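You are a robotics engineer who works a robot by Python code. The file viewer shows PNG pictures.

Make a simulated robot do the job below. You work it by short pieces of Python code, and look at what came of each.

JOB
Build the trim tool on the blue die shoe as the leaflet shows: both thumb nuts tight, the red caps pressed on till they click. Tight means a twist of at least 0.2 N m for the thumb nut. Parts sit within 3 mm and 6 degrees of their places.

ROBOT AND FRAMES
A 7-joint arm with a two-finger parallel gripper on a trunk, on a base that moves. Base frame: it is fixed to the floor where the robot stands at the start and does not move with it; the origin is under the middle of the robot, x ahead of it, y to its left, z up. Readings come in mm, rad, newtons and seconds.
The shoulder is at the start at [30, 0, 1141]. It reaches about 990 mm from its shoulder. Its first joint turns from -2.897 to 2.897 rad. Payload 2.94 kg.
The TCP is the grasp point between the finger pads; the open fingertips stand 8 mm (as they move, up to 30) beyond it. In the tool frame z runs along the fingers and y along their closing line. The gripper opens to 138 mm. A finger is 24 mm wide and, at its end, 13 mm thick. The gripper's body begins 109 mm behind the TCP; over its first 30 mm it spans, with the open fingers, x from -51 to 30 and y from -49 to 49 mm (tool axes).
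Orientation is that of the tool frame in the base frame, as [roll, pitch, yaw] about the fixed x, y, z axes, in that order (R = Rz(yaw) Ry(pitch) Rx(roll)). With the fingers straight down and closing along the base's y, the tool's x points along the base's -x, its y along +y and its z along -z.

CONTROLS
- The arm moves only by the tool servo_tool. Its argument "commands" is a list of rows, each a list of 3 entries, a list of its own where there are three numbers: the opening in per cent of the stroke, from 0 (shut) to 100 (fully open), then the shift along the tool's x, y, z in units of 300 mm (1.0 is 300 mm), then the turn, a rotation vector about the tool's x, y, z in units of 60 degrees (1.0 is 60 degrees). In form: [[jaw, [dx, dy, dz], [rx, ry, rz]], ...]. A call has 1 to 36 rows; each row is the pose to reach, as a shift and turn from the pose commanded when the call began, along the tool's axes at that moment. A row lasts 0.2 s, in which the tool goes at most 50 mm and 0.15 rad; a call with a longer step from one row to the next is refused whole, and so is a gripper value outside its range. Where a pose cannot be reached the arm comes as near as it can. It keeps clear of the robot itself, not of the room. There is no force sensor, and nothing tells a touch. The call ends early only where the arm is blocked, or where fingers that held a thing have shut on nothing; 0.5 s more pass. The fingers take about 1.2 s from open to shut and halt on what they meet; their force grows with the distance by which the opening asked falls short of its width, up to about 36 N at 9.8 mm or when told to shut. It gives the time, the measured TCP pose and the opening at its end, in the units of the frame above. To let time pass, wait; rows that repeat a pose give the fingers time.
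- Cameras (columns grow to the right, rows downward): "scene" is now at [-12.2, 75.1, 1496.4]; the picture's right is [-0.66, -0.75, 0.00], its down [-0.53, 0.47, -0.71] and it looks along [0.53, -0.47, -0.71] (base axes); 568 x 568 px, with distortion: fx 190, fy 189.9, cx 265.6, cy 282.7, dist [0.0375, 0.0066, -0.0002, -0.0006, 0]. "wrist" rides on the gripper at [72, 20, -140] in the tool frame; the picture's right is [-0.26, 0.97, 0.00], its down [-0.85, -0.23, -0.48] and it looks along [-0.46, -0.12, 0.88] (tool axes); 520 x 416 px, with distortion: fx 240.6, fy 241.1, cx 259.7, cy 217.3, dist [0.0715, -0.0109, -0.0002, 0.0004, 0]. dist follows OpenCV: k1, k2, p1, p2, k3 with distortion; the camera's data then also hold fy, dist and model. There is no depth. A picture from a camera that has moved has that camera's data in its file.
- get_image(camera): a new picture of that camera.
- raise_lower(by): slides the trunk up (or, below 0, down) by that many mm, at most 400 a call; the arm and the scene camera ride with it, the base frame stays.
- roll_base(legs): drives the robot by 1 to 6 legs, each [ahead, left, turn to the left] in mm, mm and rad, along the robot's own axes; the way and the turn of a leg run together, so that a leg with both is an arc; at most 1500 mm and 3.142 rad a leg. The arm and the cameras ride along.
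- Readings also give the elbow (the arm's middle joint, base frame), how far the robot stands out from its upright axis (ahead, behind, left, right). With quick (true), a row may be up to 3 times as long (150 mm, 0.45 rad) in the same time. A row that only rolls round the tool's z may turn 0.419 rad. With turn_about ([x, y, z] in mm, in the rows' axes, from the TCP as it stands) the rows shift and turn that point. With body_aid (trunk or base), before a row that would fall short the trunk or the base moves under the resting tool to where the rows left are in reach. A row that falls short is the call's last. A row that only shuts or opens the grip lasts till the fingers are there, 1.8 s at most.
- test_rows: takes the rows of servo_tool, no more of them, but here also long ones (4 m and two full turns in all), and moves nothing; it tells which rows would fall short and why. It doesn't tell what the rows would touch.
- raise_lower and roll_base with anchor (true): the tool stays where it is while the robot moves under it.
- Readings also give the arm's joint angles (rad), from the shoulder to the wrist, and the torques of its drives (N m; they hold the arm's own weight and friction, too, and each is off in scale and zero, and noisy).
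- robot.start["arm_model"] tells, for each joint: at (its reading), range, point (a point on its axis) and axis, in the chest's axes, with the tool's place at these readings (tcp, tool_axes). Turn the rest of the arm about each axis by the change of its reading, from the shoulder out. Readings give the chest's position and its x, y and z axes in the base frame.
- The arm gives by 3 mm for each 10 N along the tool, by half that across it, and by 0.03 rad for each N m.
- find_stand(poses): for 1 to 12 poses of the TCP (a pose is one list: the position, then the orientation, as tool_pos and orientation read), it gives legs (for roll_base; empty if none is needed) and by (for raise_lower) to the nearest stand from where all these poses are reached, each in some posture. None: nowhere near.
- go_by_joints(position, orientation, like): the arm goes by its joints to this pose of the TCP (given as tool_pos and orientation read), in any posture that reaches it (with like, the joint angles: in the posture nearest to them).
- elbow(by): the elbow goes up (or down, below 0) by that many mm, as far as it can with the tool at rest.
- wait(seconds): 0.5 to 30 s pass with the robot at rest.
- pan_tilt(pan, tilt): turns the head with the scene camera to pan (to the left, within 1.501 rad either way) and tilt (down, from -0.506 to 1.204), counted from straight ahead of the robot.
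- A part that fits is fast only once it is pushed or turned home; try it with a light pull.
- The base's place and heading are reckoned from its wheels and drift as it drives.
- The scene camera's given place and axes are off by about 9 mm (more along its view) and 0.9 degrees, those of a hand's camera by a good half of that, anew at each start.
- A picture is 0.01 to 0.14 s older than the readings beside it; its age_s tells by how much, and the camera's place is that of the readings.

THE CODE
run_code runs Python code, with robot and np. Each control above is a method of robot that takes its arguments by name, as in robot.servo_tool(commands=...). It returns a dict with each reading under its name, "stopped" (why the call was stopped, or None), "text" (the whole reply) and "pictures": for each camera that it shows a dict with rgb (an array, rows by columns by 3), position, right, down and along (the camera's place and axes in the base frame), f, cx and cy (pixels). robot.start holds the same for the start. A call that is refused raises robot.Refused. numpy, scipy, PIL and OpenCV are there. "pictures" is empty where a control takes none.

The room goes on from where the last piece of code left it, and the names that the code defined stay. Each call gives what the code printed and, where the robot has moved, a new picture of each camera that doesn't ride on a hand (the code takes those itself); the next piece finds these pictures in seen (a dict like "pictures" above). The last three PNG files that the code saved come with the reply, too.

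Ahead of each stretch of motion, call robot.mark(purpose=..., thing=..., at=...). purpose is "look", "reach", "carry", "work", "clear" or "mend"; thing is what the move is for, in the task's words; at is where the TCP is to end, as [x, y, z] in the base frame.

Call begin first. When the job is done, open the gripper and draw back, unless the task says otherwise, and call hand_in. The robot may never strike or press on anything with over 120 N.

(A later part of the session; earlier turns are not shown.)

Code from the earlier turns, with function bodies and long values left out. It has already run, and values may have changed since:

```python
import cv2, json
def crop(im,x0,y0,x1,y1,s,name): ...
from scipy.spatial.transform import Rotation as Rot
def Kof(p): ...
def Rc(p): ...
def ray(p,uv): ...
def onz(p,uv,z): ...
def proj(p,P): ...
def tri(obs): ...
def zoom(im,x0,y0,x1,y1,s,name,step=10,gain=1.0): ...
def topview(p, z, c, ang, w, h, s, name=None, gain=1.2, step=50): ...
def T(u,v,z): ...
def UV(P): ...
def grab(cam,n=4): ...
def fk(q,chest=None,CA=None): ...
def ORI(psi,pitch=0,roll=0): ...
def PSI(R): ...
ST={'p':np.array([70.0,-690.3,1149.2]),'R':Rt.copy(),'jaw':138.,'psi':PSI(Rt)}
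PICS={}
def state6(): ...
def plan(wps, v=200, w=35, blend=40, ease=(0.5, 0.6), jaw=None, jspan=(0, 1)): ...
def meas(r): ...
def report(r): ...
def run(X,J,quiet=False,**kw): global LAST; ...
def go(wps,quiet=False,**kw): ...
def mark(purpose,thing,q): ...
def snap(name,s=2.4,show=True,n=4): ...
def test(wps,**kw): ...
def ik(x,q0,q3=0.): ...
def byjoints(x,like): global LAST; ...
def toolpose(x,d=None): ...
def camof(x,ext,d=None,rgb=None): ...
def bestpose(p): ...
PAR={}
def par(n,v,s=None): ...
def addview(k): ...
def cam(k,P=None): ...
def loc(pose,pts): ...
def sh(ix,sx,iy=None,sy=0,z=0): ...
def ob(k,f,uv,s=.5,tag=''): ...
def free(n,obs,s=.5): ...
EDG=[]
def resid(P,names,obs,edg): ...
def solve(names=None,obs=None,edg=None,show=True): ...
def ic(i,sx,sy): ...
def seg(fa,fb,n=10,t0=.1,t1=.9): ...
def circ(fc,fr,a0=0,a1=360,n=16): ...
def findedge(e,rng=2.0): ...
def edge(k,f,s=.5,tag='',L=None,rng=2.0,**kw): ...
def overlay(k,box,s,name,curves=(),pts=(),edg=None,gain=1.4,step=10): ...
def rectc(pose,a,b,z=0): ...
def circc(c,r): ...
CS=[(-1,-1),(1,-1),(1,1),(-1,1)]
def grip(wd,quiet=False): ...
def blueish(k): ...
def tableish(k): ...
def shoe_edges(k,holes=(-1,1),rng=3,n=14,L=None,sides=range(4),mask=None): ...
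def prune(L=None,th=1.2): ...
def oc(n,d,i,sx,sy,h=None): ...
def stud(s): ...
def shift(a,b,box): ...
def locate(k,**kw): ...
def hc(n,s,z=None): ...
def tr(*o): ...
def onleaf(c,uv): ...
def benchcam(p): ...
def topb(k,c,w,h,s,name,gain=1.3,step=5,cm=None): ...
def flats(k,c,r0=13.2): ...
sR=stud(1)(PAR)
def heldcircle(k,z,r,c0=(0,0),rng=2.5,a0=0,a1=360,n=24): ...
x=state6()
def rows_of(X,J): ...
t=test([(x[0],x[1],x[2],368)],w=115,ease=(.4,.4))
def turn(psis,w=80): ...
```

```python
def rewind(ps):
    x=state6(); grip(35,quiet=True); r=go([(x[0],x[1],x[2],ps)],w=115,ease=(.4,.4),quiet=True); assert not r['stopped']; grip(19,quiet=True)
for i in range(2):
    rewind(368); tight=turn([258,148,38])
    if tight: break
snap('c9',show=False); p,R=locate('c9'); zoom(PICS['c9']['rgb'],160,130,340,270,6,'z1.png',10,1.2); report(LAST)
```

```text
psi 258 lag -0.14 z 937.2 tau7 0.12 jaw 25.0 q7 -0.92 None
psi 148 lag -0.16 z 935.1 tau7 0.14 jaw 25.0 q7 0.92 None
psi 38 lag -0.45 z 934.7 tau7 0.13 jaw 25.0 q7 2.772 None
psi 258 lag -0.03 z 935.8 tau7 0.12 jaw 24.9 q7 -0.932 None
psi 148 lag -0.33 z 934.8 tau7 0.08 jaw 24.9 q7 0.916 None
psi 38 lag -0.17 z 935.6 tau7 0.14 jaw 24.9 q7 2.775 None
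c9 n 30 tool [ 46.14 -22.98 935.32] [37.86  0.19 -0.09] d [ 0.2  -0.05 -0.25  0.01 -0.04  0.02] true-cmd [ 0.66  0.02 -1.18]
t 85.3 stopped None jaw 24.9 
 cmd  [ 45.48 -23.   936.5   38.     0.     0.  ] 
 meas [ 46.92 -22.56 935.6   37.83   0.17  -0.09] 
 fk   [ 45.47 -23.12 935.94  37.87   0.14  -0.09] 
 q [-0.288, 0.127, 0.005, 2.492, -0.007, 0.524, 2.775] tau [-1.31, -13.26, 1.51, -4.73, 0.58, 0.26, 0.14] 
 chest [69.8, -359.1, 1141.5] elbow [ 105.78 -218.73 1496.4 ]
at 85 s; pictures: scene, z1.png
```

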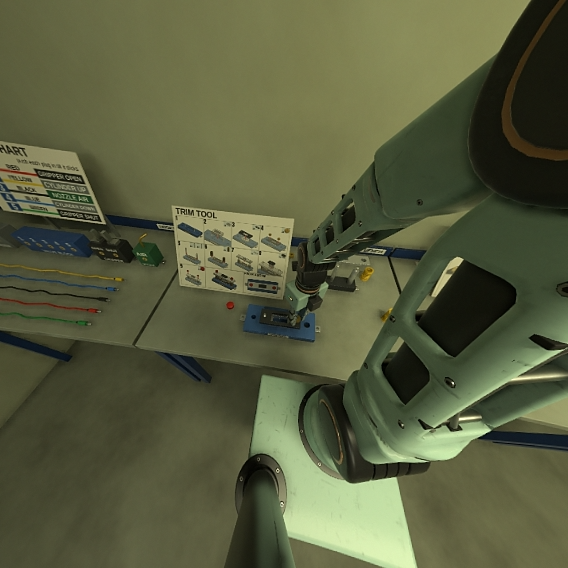

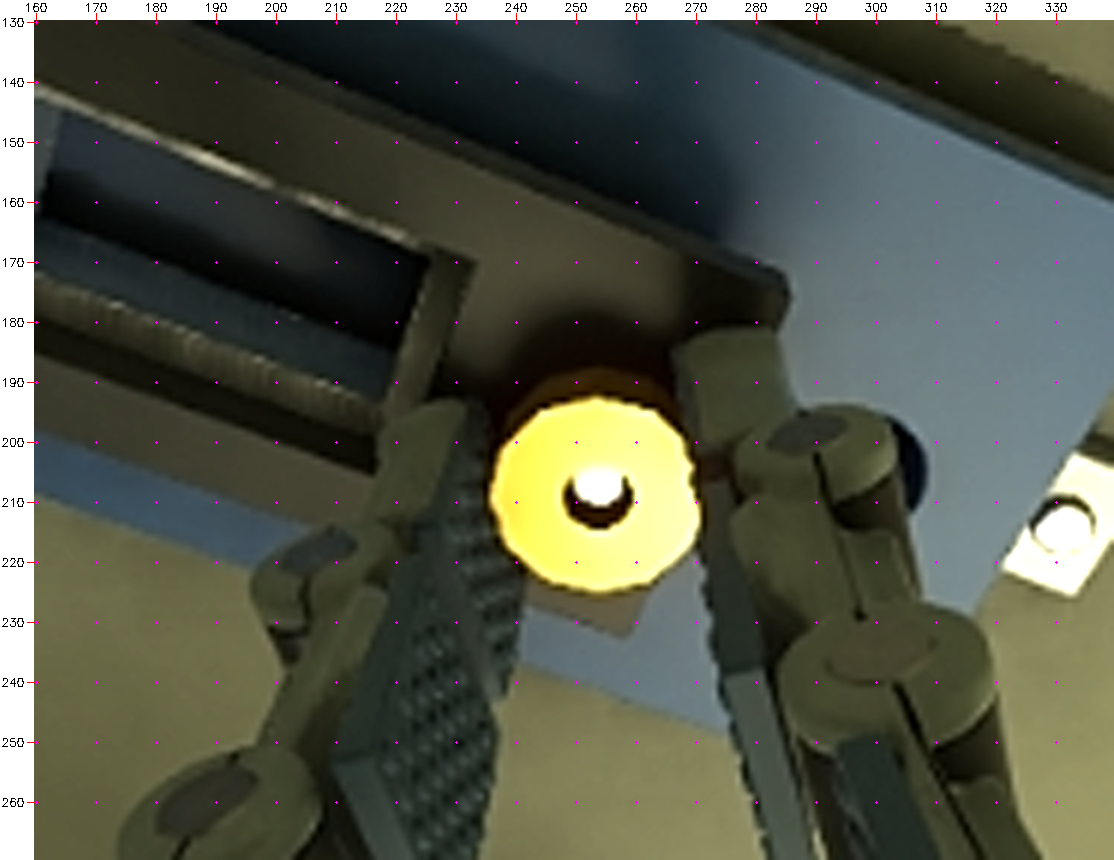

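```python
for i in range(2):
    rewind(368); tight=turn([285,203,120,38])
    if tight: break
snap('c10',show=False); p,R=locate('c10'); zoom(PICS['c10']['rgb'],160,130,340,270,6,'z1.png',10,1.2); report(LAST)
```

```text
psi 285 lag -0.21 z 936.6 tau7 0.14 jaw 25.2 q7 -1.367 None
psi 203 lag -0.32 z 934.7 tau7 0.16 jaw 25.2 q7 -0.01 None
psi 120 lag -0.12 z 934.4 tau7 0.14 jaw 25.2 q7 1.395 None
psi 38 lag 0.06 z 935.7 tau7 0.19 jaw 25.2 q7 2.77 None
psi 285 lag -0.10 z 935.9 tau7 0.19 jaw 26.1 q7 -1.381 None
psi 203 lag 0.20 z 936.3 tau7 0.22 jaw 25.2 q7 -0.012 None
psi 120 lag 0.28 z 936.5 tau7 0.27 jaw 25.2 q7 1.375 None
c10 n 7 tool [ 44.46 -23.59 936.52] [120.31  -0.15   0.01] d [-0.2  -0.06 -0.14 -0.    0.01  0.  ] true-cmd [-1.02 -0.59  0.02]
t 107.9 stopped None jaw 25.2 
 cmd  [ 45.48 -23.   936.5  120.     0.     0.  ] 
 meas [ 44.93 -24.02 936.5  120.28  -0.11  -0.03] 
 fk   [ 44.73 -23.46 936.8  120.29  -0.18  -0.02] 
 q [-0.094, 0.126, 0.206, 2.494, -0.045, 0.525, 1.375] tau [0.44, -12.65, 0.66, -4.08, 0.22, 0.14, 0.27] 
 chest [70.2, -359.7, 1141.7] elbow [ 109.69 -217.08 1494.8 ]
at 108 s; pictures: scene, z1.png
```

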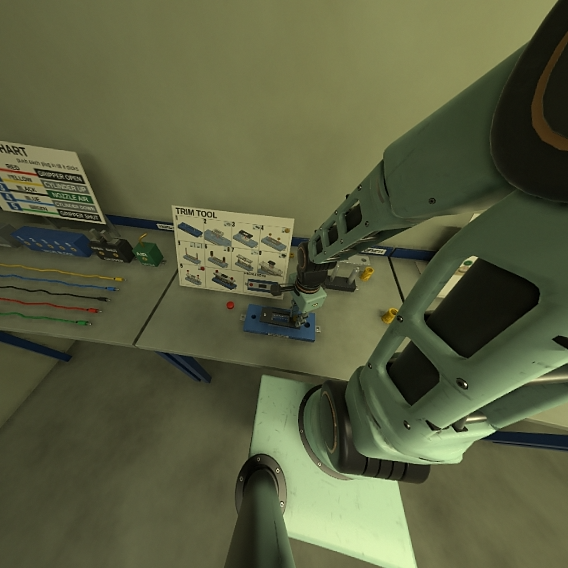

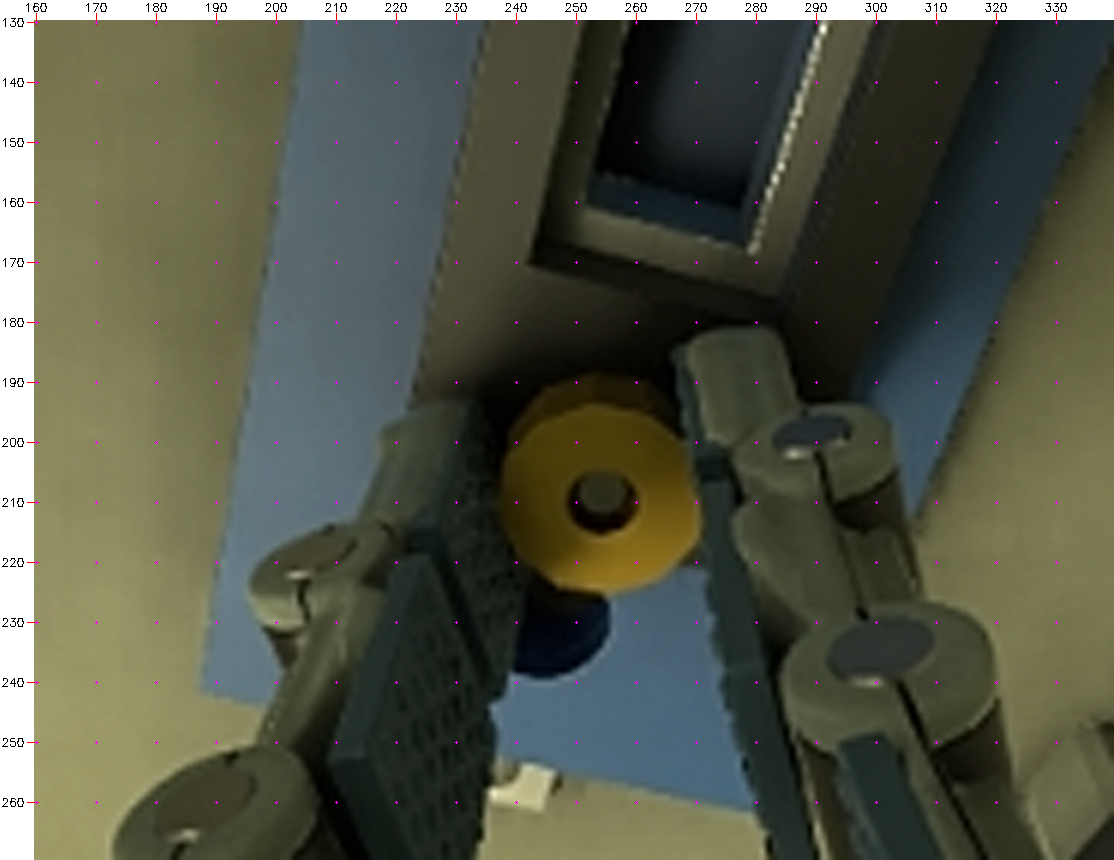

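```python
def flat12(k,z=20):
    c,_=heldcircle(k,z,12.7); c3=np.r_[c[:2],z]; e=dict(k='T:'+k,f=circ(lambda P:c3,lambda P:c[2],n=180),w=.3); findedge(e,1.3)
    Q=np.array([onz(cam('T:'+k),uv,z) for uv in e['uv']])-c3; r=np.hypot(Q[:,0],Q[:,1]); a=np.arctan2(Q[:,1],Q[:,0]); ok=e['ok']&(np.abs(np.sin(a))<.93); n=12
    A=np.stack([1+0*a,np.cos(a),np.sin(a),np.cos(2*a),np.sin(2*a),np.cos(n*a),np.sin(n*a)],1); w_=np.linalg.lstsq(A[ok],r[ok],rcond=None)[0]
    f=(np.degrees(np.arctan2(w_[6],w_[5]))+180)/n; psi=meas(PICS[k]['r'])[3]
    print('  centre',c,'amp %.2f'%np.hypot(*w_[5:]),'flat in hand %.1f'%((f+15)%30-15),'flat in world %.1f'%((psi-f)%30))
flat12('c9',18);flat12('c10')
r=grip(0,quiet=True); print(r['gripper_width'],r['joint torques'],r['stopped'])
for ps in (112,100):
    turn([ps],w=30); snap('tmpv',show=False); flat12('tmpv')
```

```text
centre [-0.4  -0.01 12.88] amp 0.15 flat in hand 0.1 flat in world 7.7
  centre [-2.07 -0.12 12.73] amp 0.21 flat in hand -3.6 flat in world 3.8
25.2 [1.28, -12.32, 0.23, -4.17, -0.25, 0.29, 0.23] None
psi 112 lag 0.26 z 936.5 tau7 0.22 jaw 25.2 q7 1.511 None
  centre [-2.05 -0.13 12.73] amp 0.17 flat in hand -3.5 flat in world 25.8
psi 100 lag 0.40 z 936.4 tau7 0.21 jaw 25.2 q7 1.721 None
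  centre [-2.13 -0.16 12.76] amp 0.16 flat in hand -4.2 flat in world 14.6
at 110 s; pictures: scene
```

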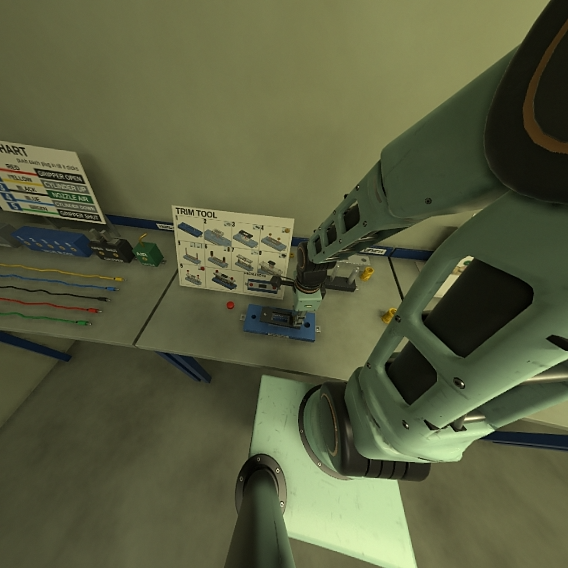

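```python
for ps in (75,50):
    turn([ps],w=40); snap('tmpv',show=False); flat12('tmpv'); print(LAST['joint torques'],meas(LAST))
    if LAST['joint torques'][6]>0.42: break
zoom(PICS['tmpv']['rgb'],160,130,340,270,6,'z1.png',10,1.1)
```

```text
psi 75 lag 0.08 z 935.8 tau7 0.2 jaw 25.2 q7 2.135 None
  centre [-2.09 -0.11 12.8 ] amp 0.19 flat in hand -4.3 flat in world 19.3
[0.79, -13.91, 0.03, -3.4, -0.24, 0.82, 0.2] [ 44.7  -23.15 935.8   75.08  -0.17  -0.09]
psi 50 lag 0.38 z 935.7 tau7 0.23 jaw 25.2 q7 2.555 None
  centre [-2.03 -0.15 12.81] amp 0.20 flat in hand -4.3 flat in world 24.6
[-0.03, -13.17, 0.61, -3.78, 0.2, 0.97, 0.23] [ 44.86 -22.59 935.7   50.38  -0.11   0.09]
at 113 s; pictures: scene, z1.png
```

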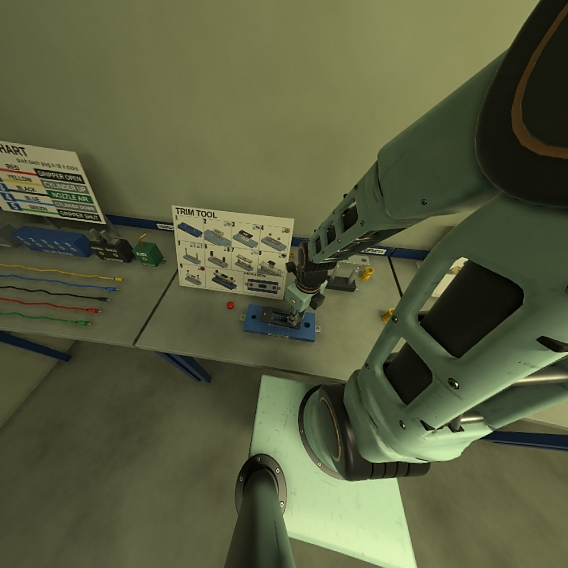

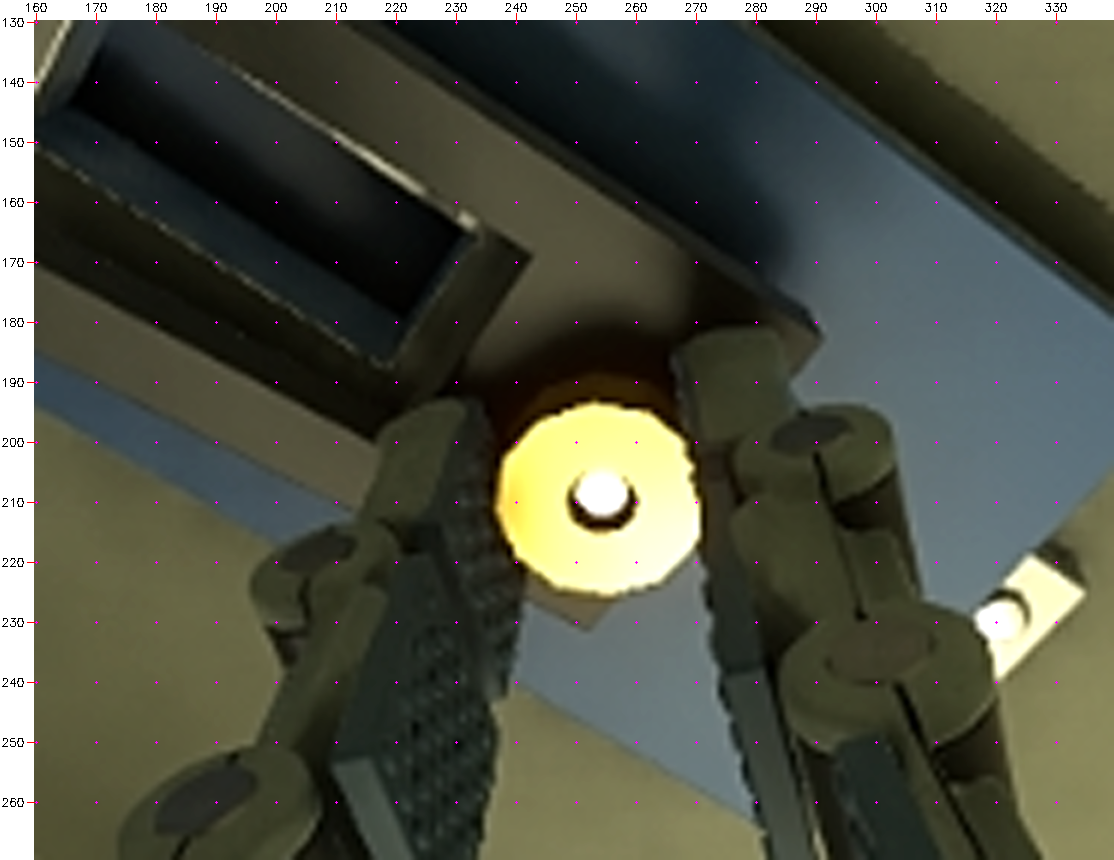

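```python
def rewind(ps,close=0):
    x=state6(); grip(35,quiet=True); r=go([(x[0],x[1],x[2],ps)],w=115,ease=(.4,.4),quiet=True); assert not r['stopped']; print('free tau7',r['joint torques'][6],'lag',meas(r)[3]-ps%360); r=grip(close,quiet=True); print('jaw',r['gripper_width'],'tau7',r['joint torques'][6])
rewind(354.6); snap('tmpv',show=False); flat12('tmpv')
for ps in (315,275,235):
    turn([ps],w=45); snap('tmpv',show=False); flat12('tmpv'); print(LAST['joint torques'],meas(LAST))
    if LAST['joint torques'][6]>0.36 or LAST['gripper_width']>25.8 or LAST['stopped']: break
zoom(PICS['tmpv']['rgb'],160,130,340,270,6,'z1.png',10,1.3)
```

```text
free tau7 0.07 lag -0.14000172714423798
jaw 25.2 tau7 0.09
  centre [-0.61  0.01 12.72] amp 0.17 flat in hand -0.5 flat in world 24.9
psi 315 lag 0.44 z 937.1 tau7 0.22 jaw 25.8 q7 -1.883 None
  centre [ 0.3  -0.01 12.77] amp 0.14 flat in hand -14.3 flat in world 29.7
[0.03, -11.27, 1.16, -4.44, 0.32, 0.15, 0.22] [ 46.   -24.15 937.1  315.44  -0.11  -0.15]
psi 275 lag 0.22 z 936.4 tau7 0.08 jaw 25.8 q7 -1.225 None
  centre [ 0.07 -0.01 12.71] amp 0.13 flat in hand 3.7 flat in world 1.5
[-0.23, -11.92, 0.98, -4.42, 0.14, 0.2, 0.08] [ 45.08 -22.64 936.4  275.22   0.11  -0.03]
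psi 235 lag 0.86 z 936.3 tau7 0.37 jaw 25.8 q7 -0.567 None
  centre [-0.17 -0.1  12.73] amp 0.17 flat in hand -3.6 flat in world 29.5
[0.44, -11.57, 0.61, -4.36, 0.39, 0.15, 0.37] [ 45.29 -22.27 936.3  235.86   0.17   0.03]
at 122 s; pictures: scene, z1.png
```

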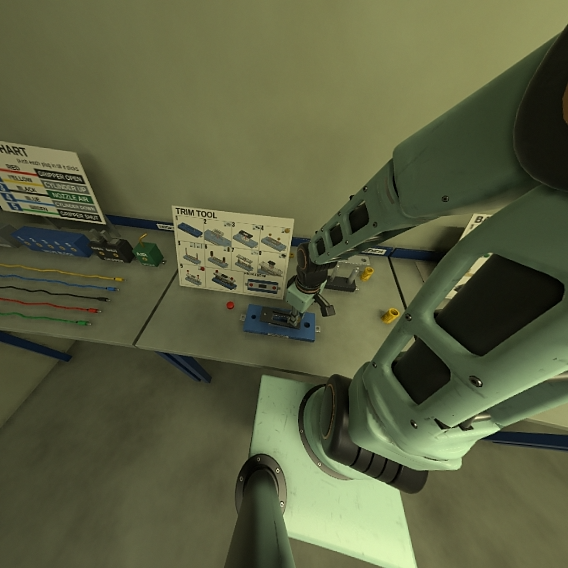

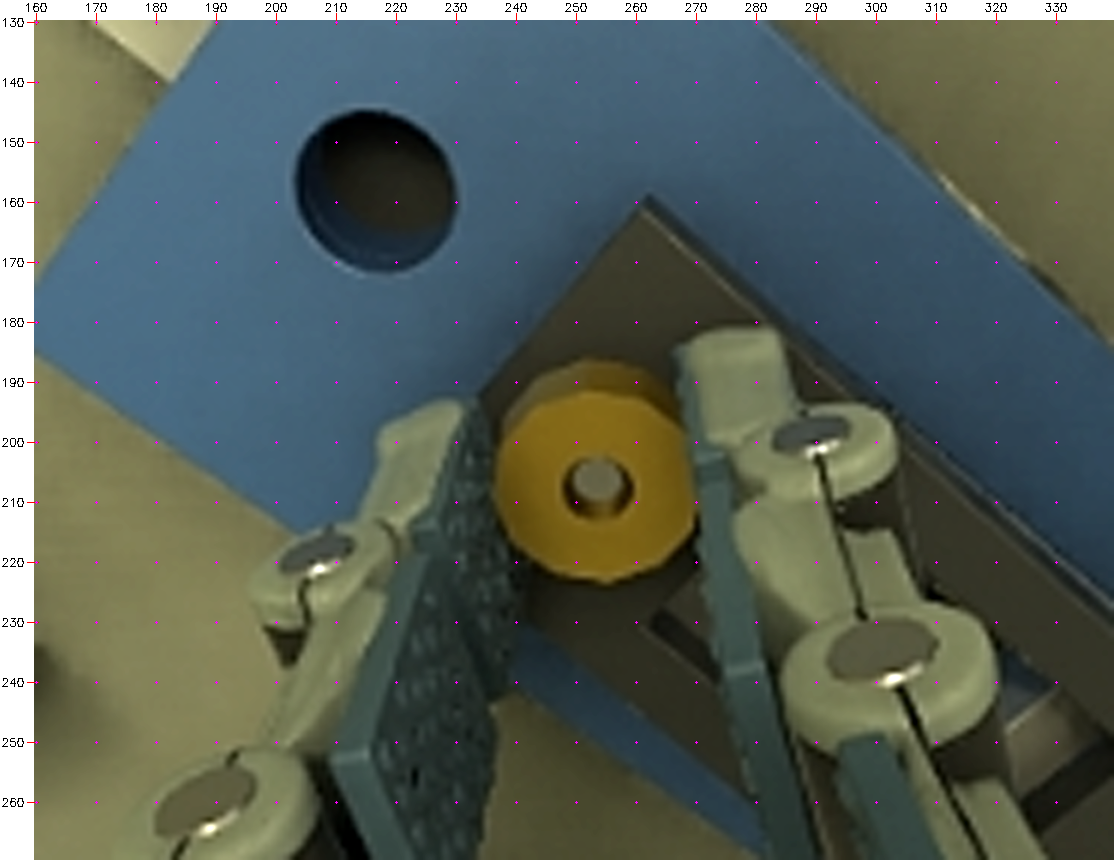

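```python
x=state6()
wps=[(x[0],x[1],975,238),(88,110,1000,262),(88,322,1010,272),(35,322,1000,272)]
bl=[25,80,45]
t=test(wps+[(10,321,950,275),(10,321,892,280)],blend=bl+[10,10])
if 'every' in t['text']:
    mark('clear','thumb nut',(x[0],x[1],975)); grip(42,quiet=True)
    mark('reach','thumb nut',(10,321,892))
    go(wps,blend=bl,v=180); snap('d1',3);
```

```text
17 every row is in reach 
t 126.6 stopped None jaw 41.1 
 cmd  [  35.  322. 1000.  272.    0.    0.] 
 meas [  34.27  324.42 1000.4   271.9     0.06    0.03] 
 fk   [ 35.79 322.68 999.74 271.95   0.07   0.08] 
 q [0.075, 0.848, 0.428, 1.121, -0.335, 1.236, -1.278] tau [0.91, -31.39, 2.9, -6.51, 0.11, 0.0, 0.09] 
 chest [69.2, -359.8, 1140.9] elbow [ 135.68   -3.04 1355.7 ]
at 127 s; pictures: scene, w_d1.png
```

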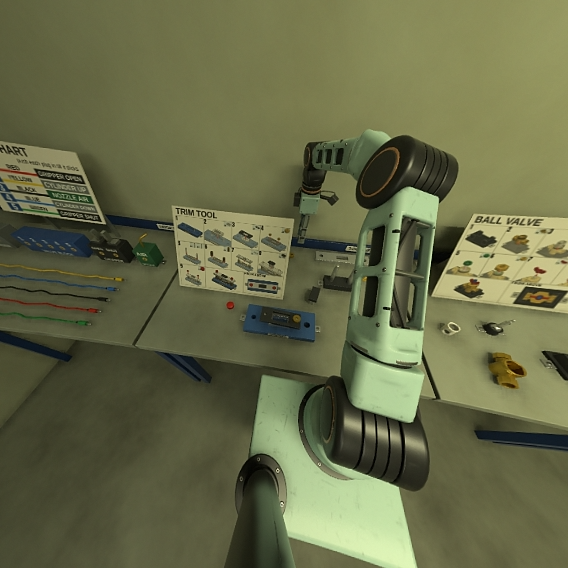

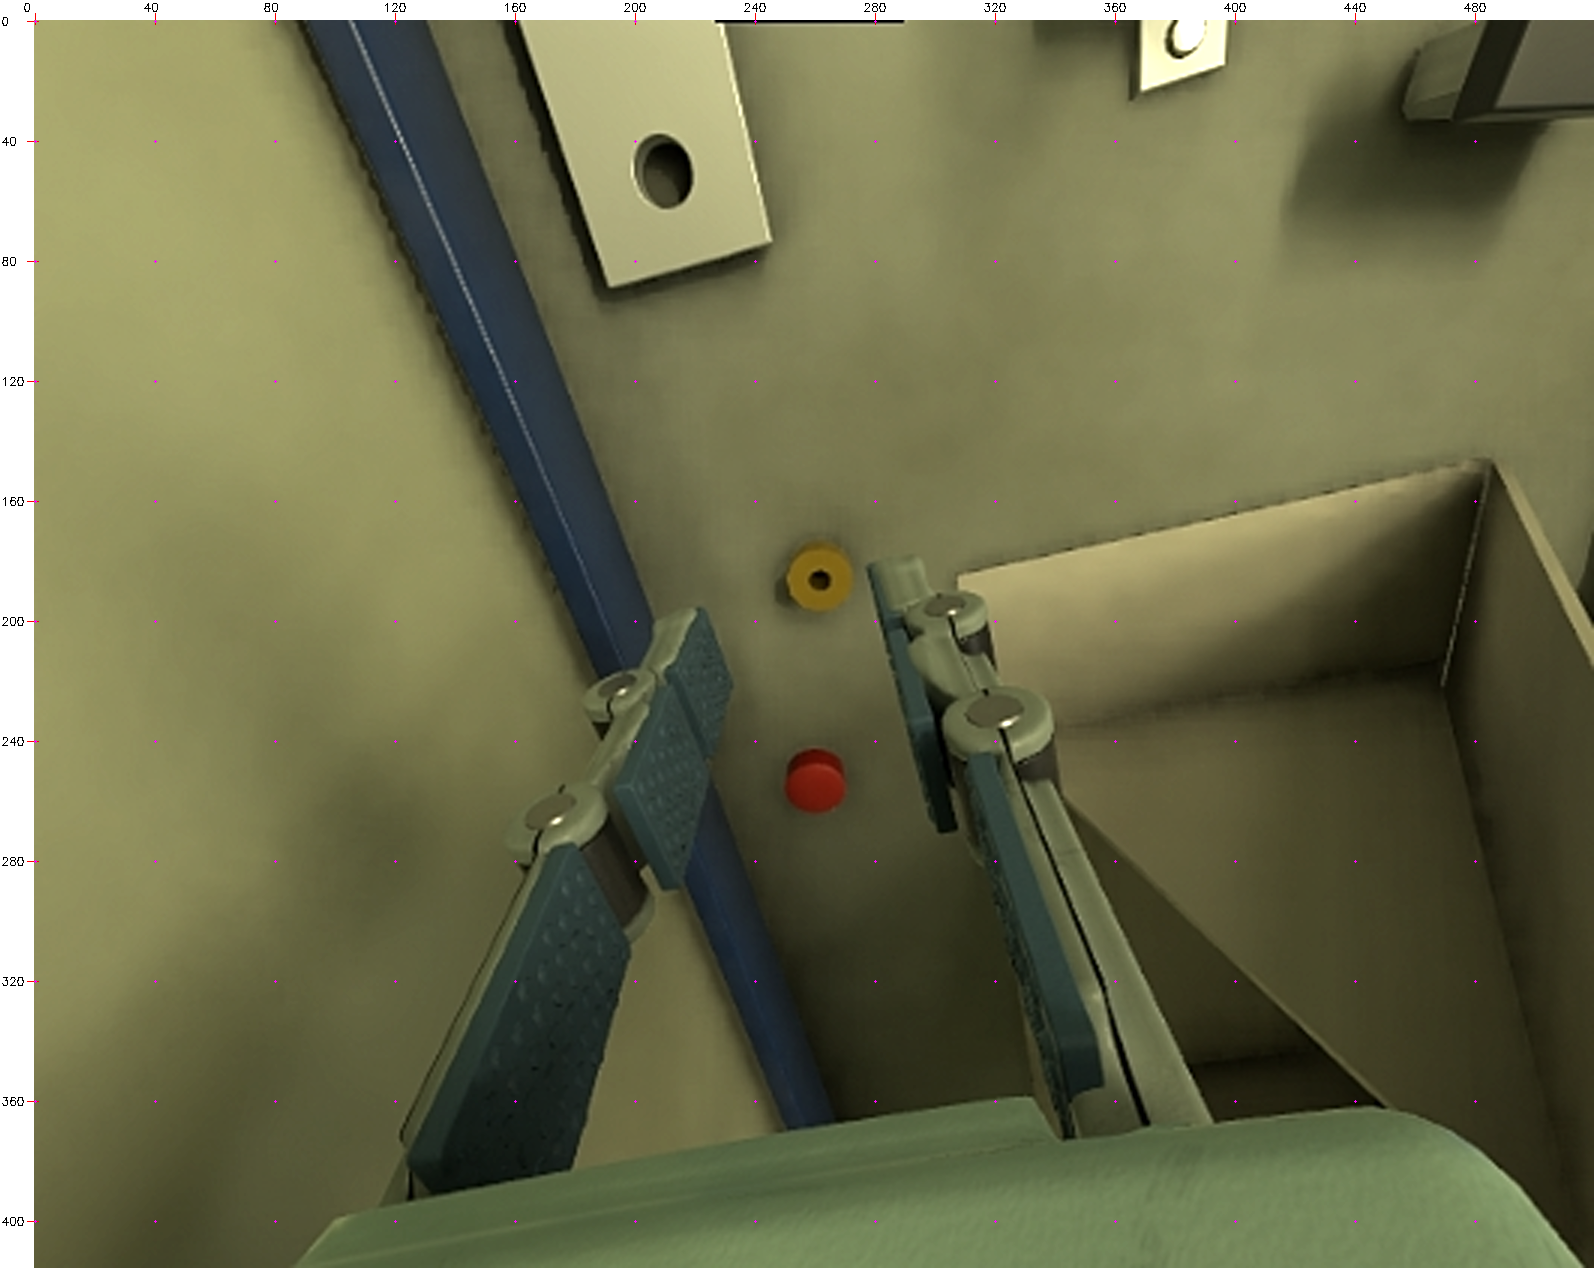

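```python
addview('d1')
ob('d1',lambda P:P['nut2top'],(261.5,186.3)); ob('d1',lambda P:P['leafBR'],(486,145.5),1.5)
free('tpL',[('a1',(315.5,351.4)),('a2',(177.8,346)),('d1',(209.3,50))],.6)
free('leafBack',[('a1',(386.3,323.5)),('W1',(506,300.6)),('d1',(307,184.5))],.7)
edge('d1',circ(lambda P:P['nut2top'],lambda P:P['rn'][0]),rng=2)
solve(['nut2top','tpL','leafBack','d_d1'])
c=cam('d1'); print('cap2',[onz(c,(260,255.5),z) for z in (872,876)], 'cap1',tr(('a3',(261.5,75.3)),('a5',(107,277)),('a7',(264.5,349))))
print('rail foot',onz(c,(170,103),859.7),'rail top',[ (onz(c,(148,103),z),onz(c,(135,103),z)) for z in (900,910,920)])
flats('d1',PAR['nut2top'],12.7); print(toolpose(PICS['d1']['x'],PAR['d_d1'])[0]-state6()[:3])
sc=grab('scene'); zoom(sc['rgb'],270,115,410,275,7,'z1.png',10,1.4)
p,R,P,A=fk(LAST['joint angles'],LAST['chest position'],LAST['chest axes']); print(UV(P[5]),proj(sc,P[5]),np.linalg.norm(P[5]-sc['position']),(P[5]-sc['position'])@sc['along'])
```

```text
rms 0.376
  nut2top [  9.75 322.5  874.2 ] +- [0.47 0.57 0.71]
  tpL [145.3  339.25 873.02] +- [0.51 0.83 1.06]
  leafBack [ -5.82 268.88 861.93] +- [1.01 0.92 1.32]
  d_d1 [ 0.14 -0.29  0.17 -0.04 -0.    0.01] +- [0.35 0.48 0.45 0.08 0.08 0.08]
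cap2 [array([-89.38, 347.48, 872.  ]), array([-86.39, 346.78, 876.  ])] cap1 (array([-201.04,   19.4 ,  870.3 ]), [0.6, 0.56, 0.21])
rail foot [114.23 395.49 859.7 ] rail top [(array([117.65, 400.57, 900.  ]), array([119.96, 411.56, 900.  ])), (array([117.34, 396.4 , 910.  ]), array([119.55, 406.93, 910.  ])), (array([117.04, 392.22, 920.  ]), array([119.15, 402.3 , 920.  ]))]
8 r [12.68  0.06 -0.07] amp 0.025 flat normal at 44.0
10 r [12.68  0.06 -0.07] amp 0.024 flat normal at 18.9
12 r [12.68  0.06 -0.07] amp 0.123 flat normal at 28.7
14 r [12.68  0.06 -0.07] amp 0.025 flat normal at 17.8
16 r [12.68  0.06 -0.07] amp 0.028 flat normal at 19.8
[0.35 1.27 0.48]
[  36.12  322.3  1271.74] [[318.79 152.22]] 681.683482466323 551.5466780988089
at 127 s; pictures: z1.png
```

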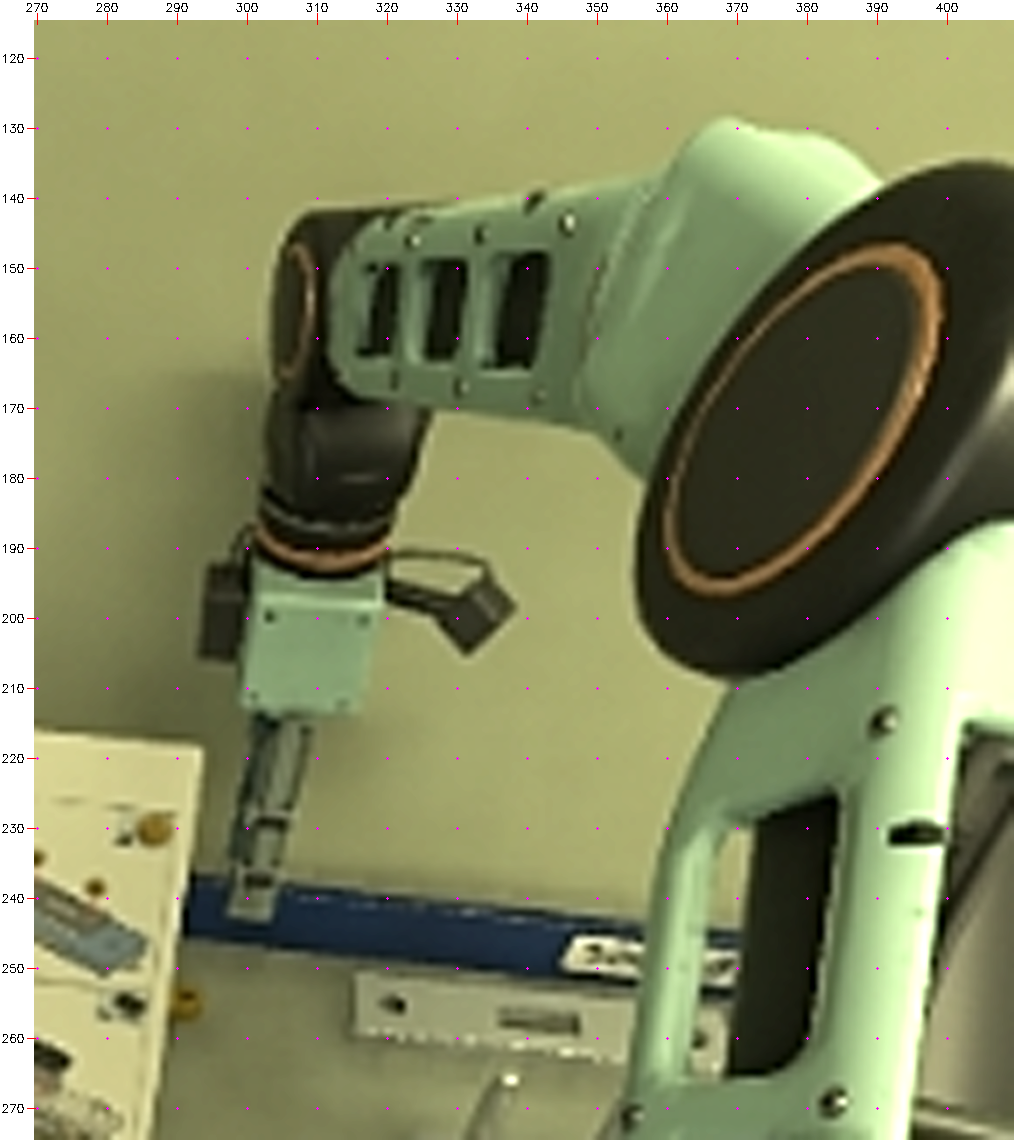

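```python
g=(9.4,321.4,892.4,268.7)
go([(g[0],g[1],945,g[3]),g],v=110,blend=30,jaw=36,quiet=True); r=grip(0); snap('d2',2.4); print(heldcircle('d2',18.3,4.2))
sL=stud(-1)(PAR)
wps=[(g[0]+3,g[1],985,270),(92,316,995,278),(88,60,990,325),(sL[0]-.5,sL[1]-.3,975,392),(sL[0]-.5,sL[1]-.3,952,392)]; bl=[40,45,70,15]
t=test(wps+[(sL[0]-.5,sL[1]-.3,937,392)],blend=bl+[1],v=180,w=40)
```

```text
t 129.3 stopped None jaw 25.5 
 cmd  [  9.4 321.4 892.4 268.7   0.    0. ] 
 meas [ 10.41 321.94 891.3  268.86   0.    -0.09] 
 fk   [ 10.7  320.49 891.93 268.77  -0.03  -0.14] 
 q [0.014, 0.984, 0.377, 1.182, -0.363, 1.042, -1.162] tau [0.15, -31.65, 2.8, -6.41, 0.03, 0.19, 0.08] 
 chest [69.2, -359.9, 1140.9] elbow [ 119.17   21.87 1316.  ]
(array([-0.49,  0.15,  4.28]), 24)
23 every row is in reach
at 129 s; pictures: scene, w_d2.png
```

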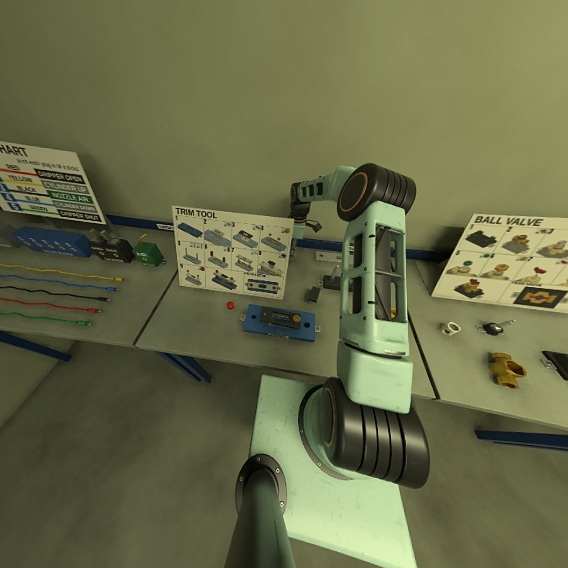

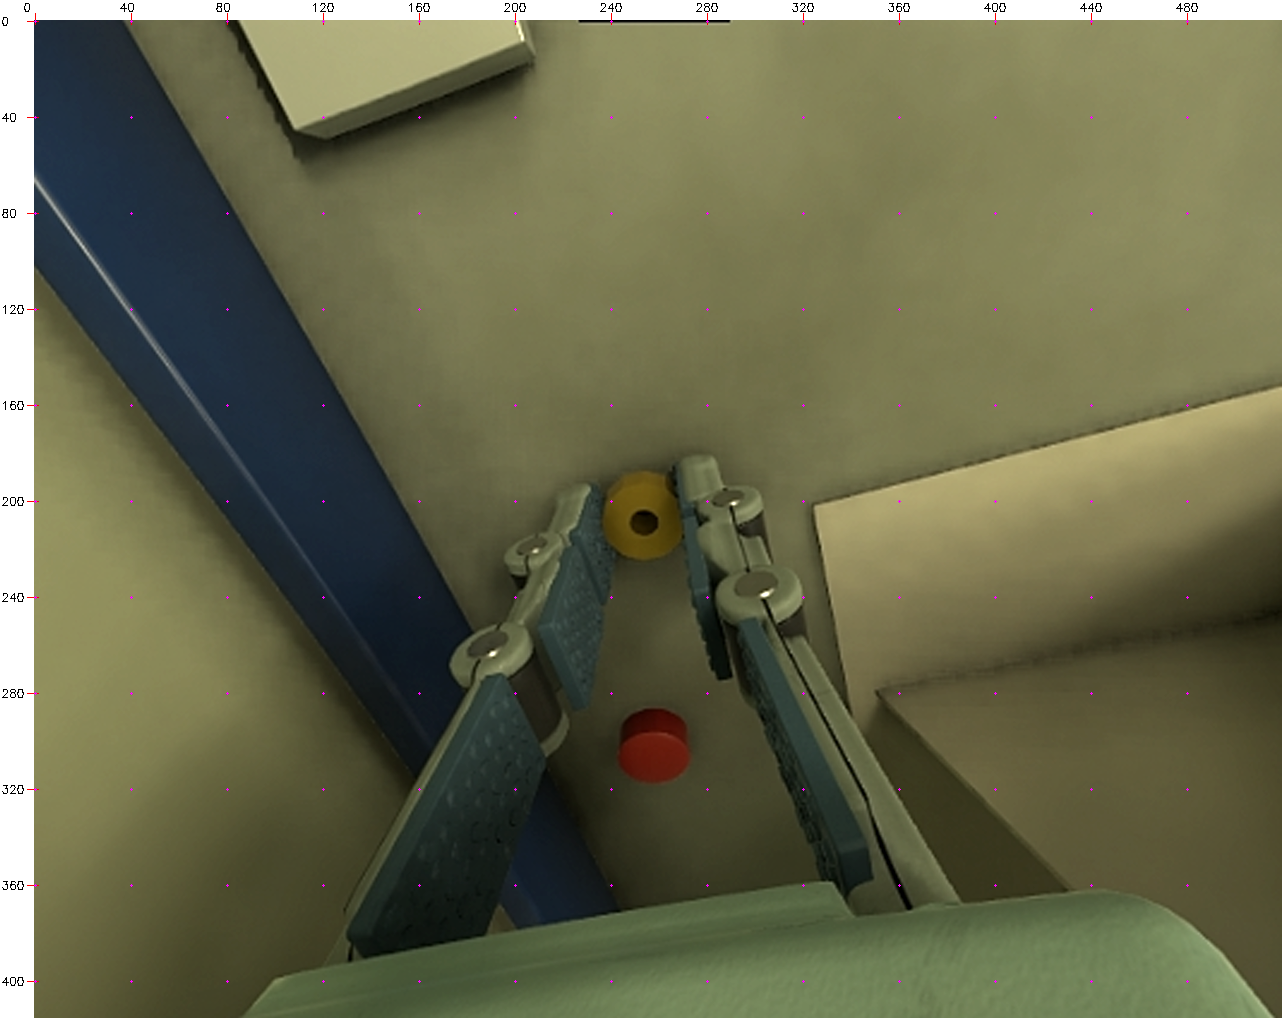

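```python
def boxpts(lo,hi,n=4): return np.stack(np.meshgrid(*[np.linspace(a,b,n) for a,b in zip(lo,hi)]),-1).reshape(-1,3)
def hand_pts(j,extra=None):
    a=np.linspace(0,2*np.pi,12,endpoint=False)
    P=[boxpts((-51,-49,-175),(30,49,-109),5),boxpts((55,0,-180),(108,50,-120)),boxpts((-16,-j/2-25,-109),(16,j/2+25,-20),5),boxpts((-14,-j/2-18,-20),(14,j/2+18,30),4)]
    P+=[np.stack([42*np.cos(a),42*np.sin(a),z+0*a],1) for z in np.linspace(-314,-175,7)]
    if extra is not None: P.append(extra)
    return np.concatenate(P)
def dbox(P,lo,hi): return np.linalg.norm(np.maximum(0,np.maximum(np.array(lo)-P,P-np.array(hi))),axis=1)
def dleaf(P):
    e1=np.array([0,.5,.866]);e2=np.array([0,.866,-.5]); Q=P-[0,76,862]; return dbox(np.stack([Q[:,0],Q@e1,Q@e2],1),(-426,0,0),(-4,304,6))
OBST={'leaflet':dleaf,'wall':lambda P:406-P[:,1],'rail':lambda P:dbox(P,(-900,395,850),(900,410,911)),'pilS':lambda P:dbox(P,(170,178,860),(186,194,977)),'pilL':lambda P:dbox(P,(238,176,860),(258,196,977)),
 'punch':lambda P:dbox(P,(85,62,860),(135,135,904)),'sprA':lambda P:dbox(P,(356,40,860),(389,72,915)),'sprB':lambda P:dbox(P,(308,226,860),(341,258,915)),'rack':lambda P:dbox(P,(152,161,860),(273,211,888)),'tool':lambda P:dbox(P,(-78,-50,860),(62,5,917))}
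def clear(wps,extra=None,**kw):
    X,J=plan(wps,**kw); X=np.vstack([state6(),X]); J=np.r_[ST['jaw'],J]; X=np.concatenate([np.linspace(a,b,4) for a,b in zip(X[:-1],X[1:])]); J=np.repeat(np.maximum(J[1:],J[:-1]),4)
    out={}
    for x,j in zip(X,J):
        p,R=toolpose(x); P=hand_pts(max(j,LAST['gripper_width'] if 'jaw' not in kw else 0),extra)@R.T+p
        for k,f in OBST.items():
            d=float(f(P).min())
            if k not in out or d<out[k][0]: out[k]=(round(d),x[:4].round().tolist())
    print('clearance',{k:v for k,v in out.items() if v[0]<60})
addview('d2'); print('cap2',tr(('d1',(260,255.5)),('d2',(258,306.8))))
clear(wps,blend=bl,v=180,w=40)
mark('carry','thumb nut',(sL[0],sL[1],940))
```

```text
cap2 (array([-91.32, 347.99, 869.37]), [0.05, 0.05])
clearance {'leaflet': (26, [90.0, 191.0, 993.0, 301.0]), 'wall': (34, [9.0, 321.0, 892.0, 269.0]), 'rail': (36, [9.0, 321.0, 895.0, 269.0]), 'pilS': (52, [90.0, 191.0, 993.0, 301.0]), 'punch': (54, [67.0, 62.0, 988.0, 332.0]), 'tool': (5, [-62.0, -23.0, 952.0, 392.0])}
at 129 s; pictures: none, as the robot has not moved
```

```python
wps=[(g[0]+3,g[1],985,270),(102,316,995,280),(100,70,990,325),(sL[0]-.5,sL[1]-.3,975,392),(sL[0]-.5,sL[1]-.3,952,392)]
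clear(wps,blend=bl,v=180,w=40); t=test(wps,blend=bl,v=180,w=40)
if 'every' in t['text']:
    go(wps,blend=bl,v=180,w=40); snap('d3',2.4); p,R=locate('d3'); hn,_=heldcircle('d3',18,4.2); nb=p+R@np.array([hn[0],hn[1],32]); off=sL-nb; print(hn,off)
    x=state6(); test([(*x[:3],15)],w=100)
```

```text
clearance {'leaflet': (35, [51.0, 319.0, 988.0, 274.0]), 'wall': (34, [9.0, 321.0, 892.0, 269.0]), 'rail': (36, [9.0, 321.0, 895.0, 269.0]), 'pilS': (41, [101.0, 200.0, 993.0, 301.0]), 'punch': (53, [68.0, 57.0, 987.0, 337.0]), 'tool': (5, [-62.0, -23.0, 952.0, 392.0])}
23 every row is in reach 
t 134.3 stopped None jaw 25.5 
 cmd  [-62.39 -22.81 952.   392.     0.     0.  ] 
 meas [-63.39 -22.75 952.    31.99   0.17  -0.09] 
 fk   [-62.14 -22.9  951.93  31.85   0.02  -0.08] 
 q [0.332, 0.333, 1.042, 2.335, -0.463, 0.688, -2.649] tau [0.67, -12.21, 2.7, -4.45, 0.14, -0.02, 0.06] 
 chest [69.3, -359.9, 1140.6] elbow [ 143.57 -158.17 1473.8 ]
d3 n 10 tool [-63.35 -22.47 951.9 ] [31.91  0.08 -0.07] d [ 0.21 -0.2   0.02 -0.01 -0.01  0.01] true-cmd [-0.96  0.34 -0.1 ]
[-0.42  0.21  4.21] [ 1.01  0.23 -6.82]
22 every row is in reach
at 134 s; pictures: scene, w_d3.png
```

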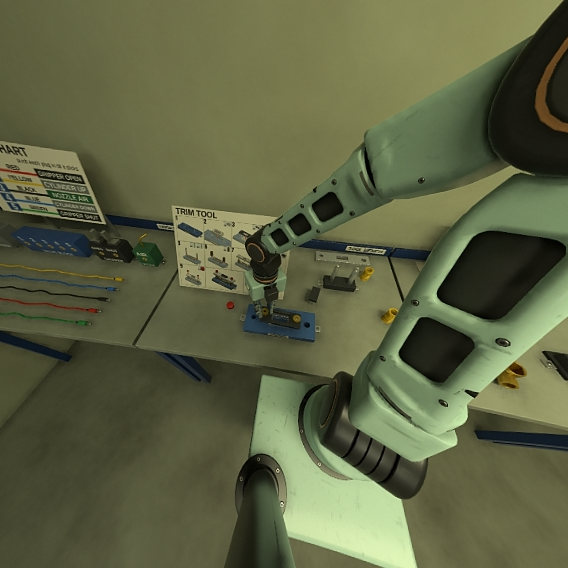

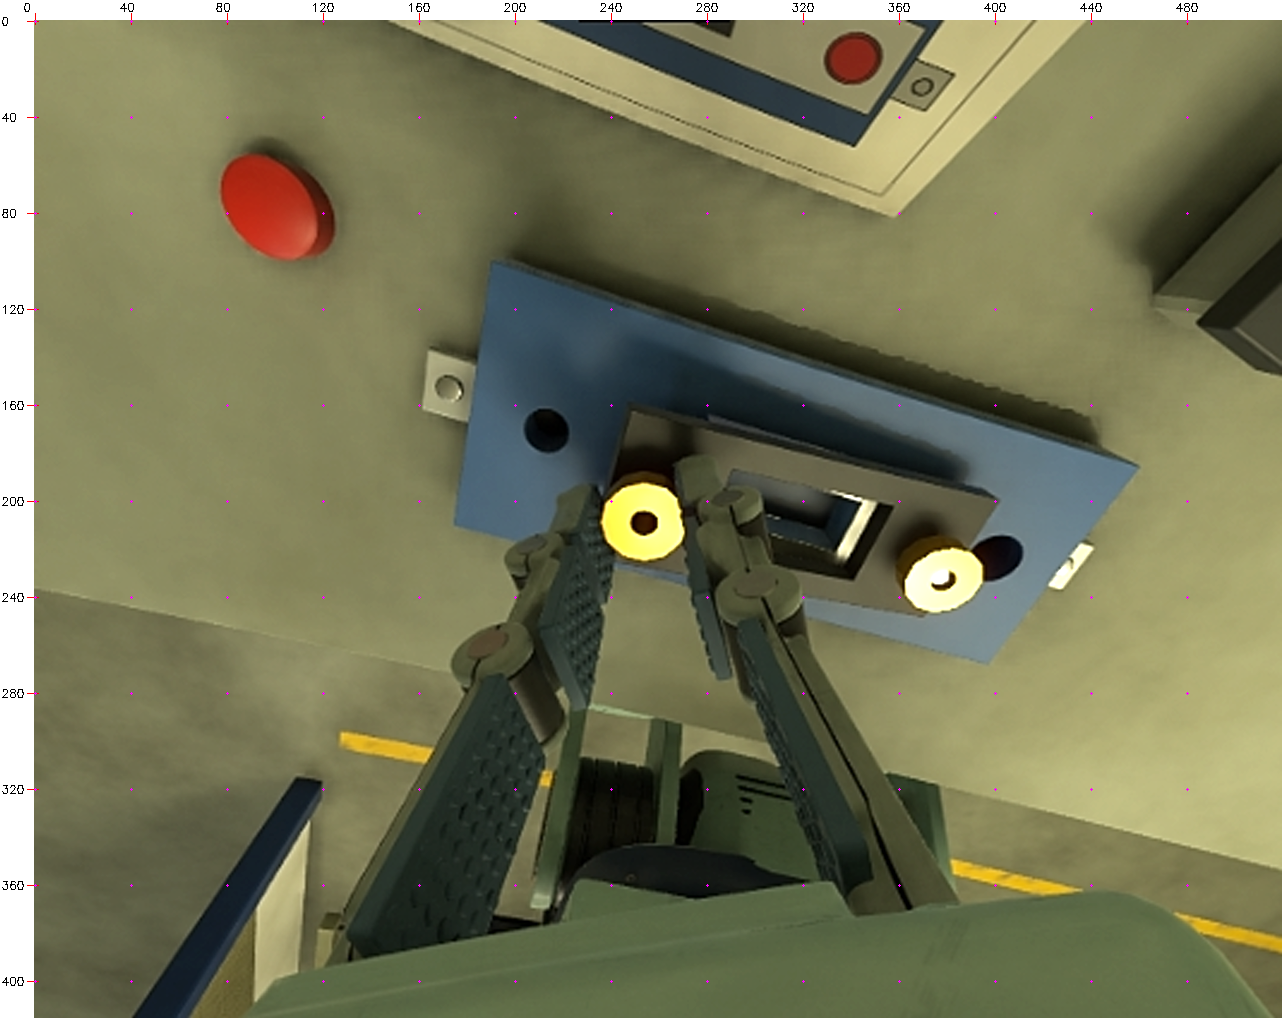

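```python
def fingermask(k):
    j=PICS[k]['r']['gripper_width']; M=np.zeros((416,520),np.uint8); c=cam('T:'+k)
    for s in (-1,1):
        for lo,hi in [((-13,j/2-1,0),(13,j/2+14,31)),((-16,j/2-1,-55),(16,j/2+21,8)),((-16,j/2-8,-100),(16,j/2+22,-45))]:
            P=boxpts(lo,hi,2)*[1,s,1]; cv2.fillConvexPoly(M,cv2.convexHull(proj(c,P).astype(np.int32)),1)
    M[356:]=1; return cv2.dilate(M,np.ones((5,5),np.uint8))>0
def shoe_edges(k,holes=(-1,1),rng=3,n=18,L=None,sides=range(4),mask=None):
    im=cv2.GaussianBlur(PICS[k]['rgb'],(0,0),.7).astype(float); br=im[...,2]/(im[...,0]+1); F=fingermask(k)
    B=(br>1.12)&(im[...,2]>35)&~F; Tm=(br<.85)&(br>.45)&(np.abs(im[...,0]/(im[...,1]+1)-.98)<.1)&~F; c=cam(k); cp=c['position']-PAR['shoe'][:3]
    def at(M,uv): 
        q=np.round(uv).astype(int); ok=(q[:,0]>=0)&(q[:,0]<520)&(q[:,1]>=0)&(q[:,1]<416); return ok&M[np.clip(q[:,1],0,415),np.clip(q[:,0],0,519)]
    for j in sides:
        a,b=CS[j],CS[(j+1)%4]; nrm=(np.array(a)+b)/2
        if nrm@cp[:2]>np.abs(nrm)@PAR['sdim'][:2]: continue
        e=edge(k,seg(sh(0,a[0],1,a[1]),sh(0,b[0],1,b[1]),n if j%2==0 else n*2//3,.03,.97),tag='shoe',rng=rng,L=L,mask=mask)
        e['ok']&=(at(B,e['uv']+3*e['n'])&at(Tm,e['uv']-3*e['n']))|(at(B,e['uv']-3*e['n'])&at(Tm,e['uv']+3*e['n']))
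    for s in holes:
        e=edge(k,circ(sh(4,s),lambda P,s=s:P['rh'][(s+1)//2]),tag='shoe',rng=rng,L=L,mask=mask); e['ok']&=at(B,e['uv']+2.5*e['n'])|at(B,e['uv']-2.5*e['n'])
EDG[:]=[e for e in EDG if e['k'] not in('d3','c10')]
locate('c10'); p,R=locate('d3',holes=(-1,))
nb=p+R@np.array([hn[0],hn[1],32]); off=sL-nb; print(hn,off)
overlay('d3',(150,80,480,290),4,'z1.png',[rectc(PAR['shoe'],*PAR['sdim'][:2])]+[circc(np.r_[sR[:2],z],12.7) for z in (916,)],gain=1.2)
print([onz(cam('d3'),(378.4,231.8),z) for z in (915,916,917)],stud(1)(PAR))
```

```text
c10 n 21 tool [ 44.56 -23.66 936.21] [120.32  -0.13   0.03] d [-0.1  -0.13 -0.44 -0.01 -0.02  0.01] true-cmd [-0.92 -0.66 -0.29]
d3 n 42 tool [-63.32 -22.33 952.15] [31.92  0.1  -0.1 ] d [ 0.25 -0.05  0.27 -0.   -0.05  0.01] true-cmd [-0.92  0.48  0.15]
[-0.42  0.21  4.21] [ 0.95  0.09 -7.08]
[array([ 46.5 , -22.09, 915.  ]), array([ 45.78, -21.66, 916.  ]), array([ 45.05, -21.23, 917.  ])] [ 46.04 -22.8  913.08]
at 134 s; pictures: z1.png
```

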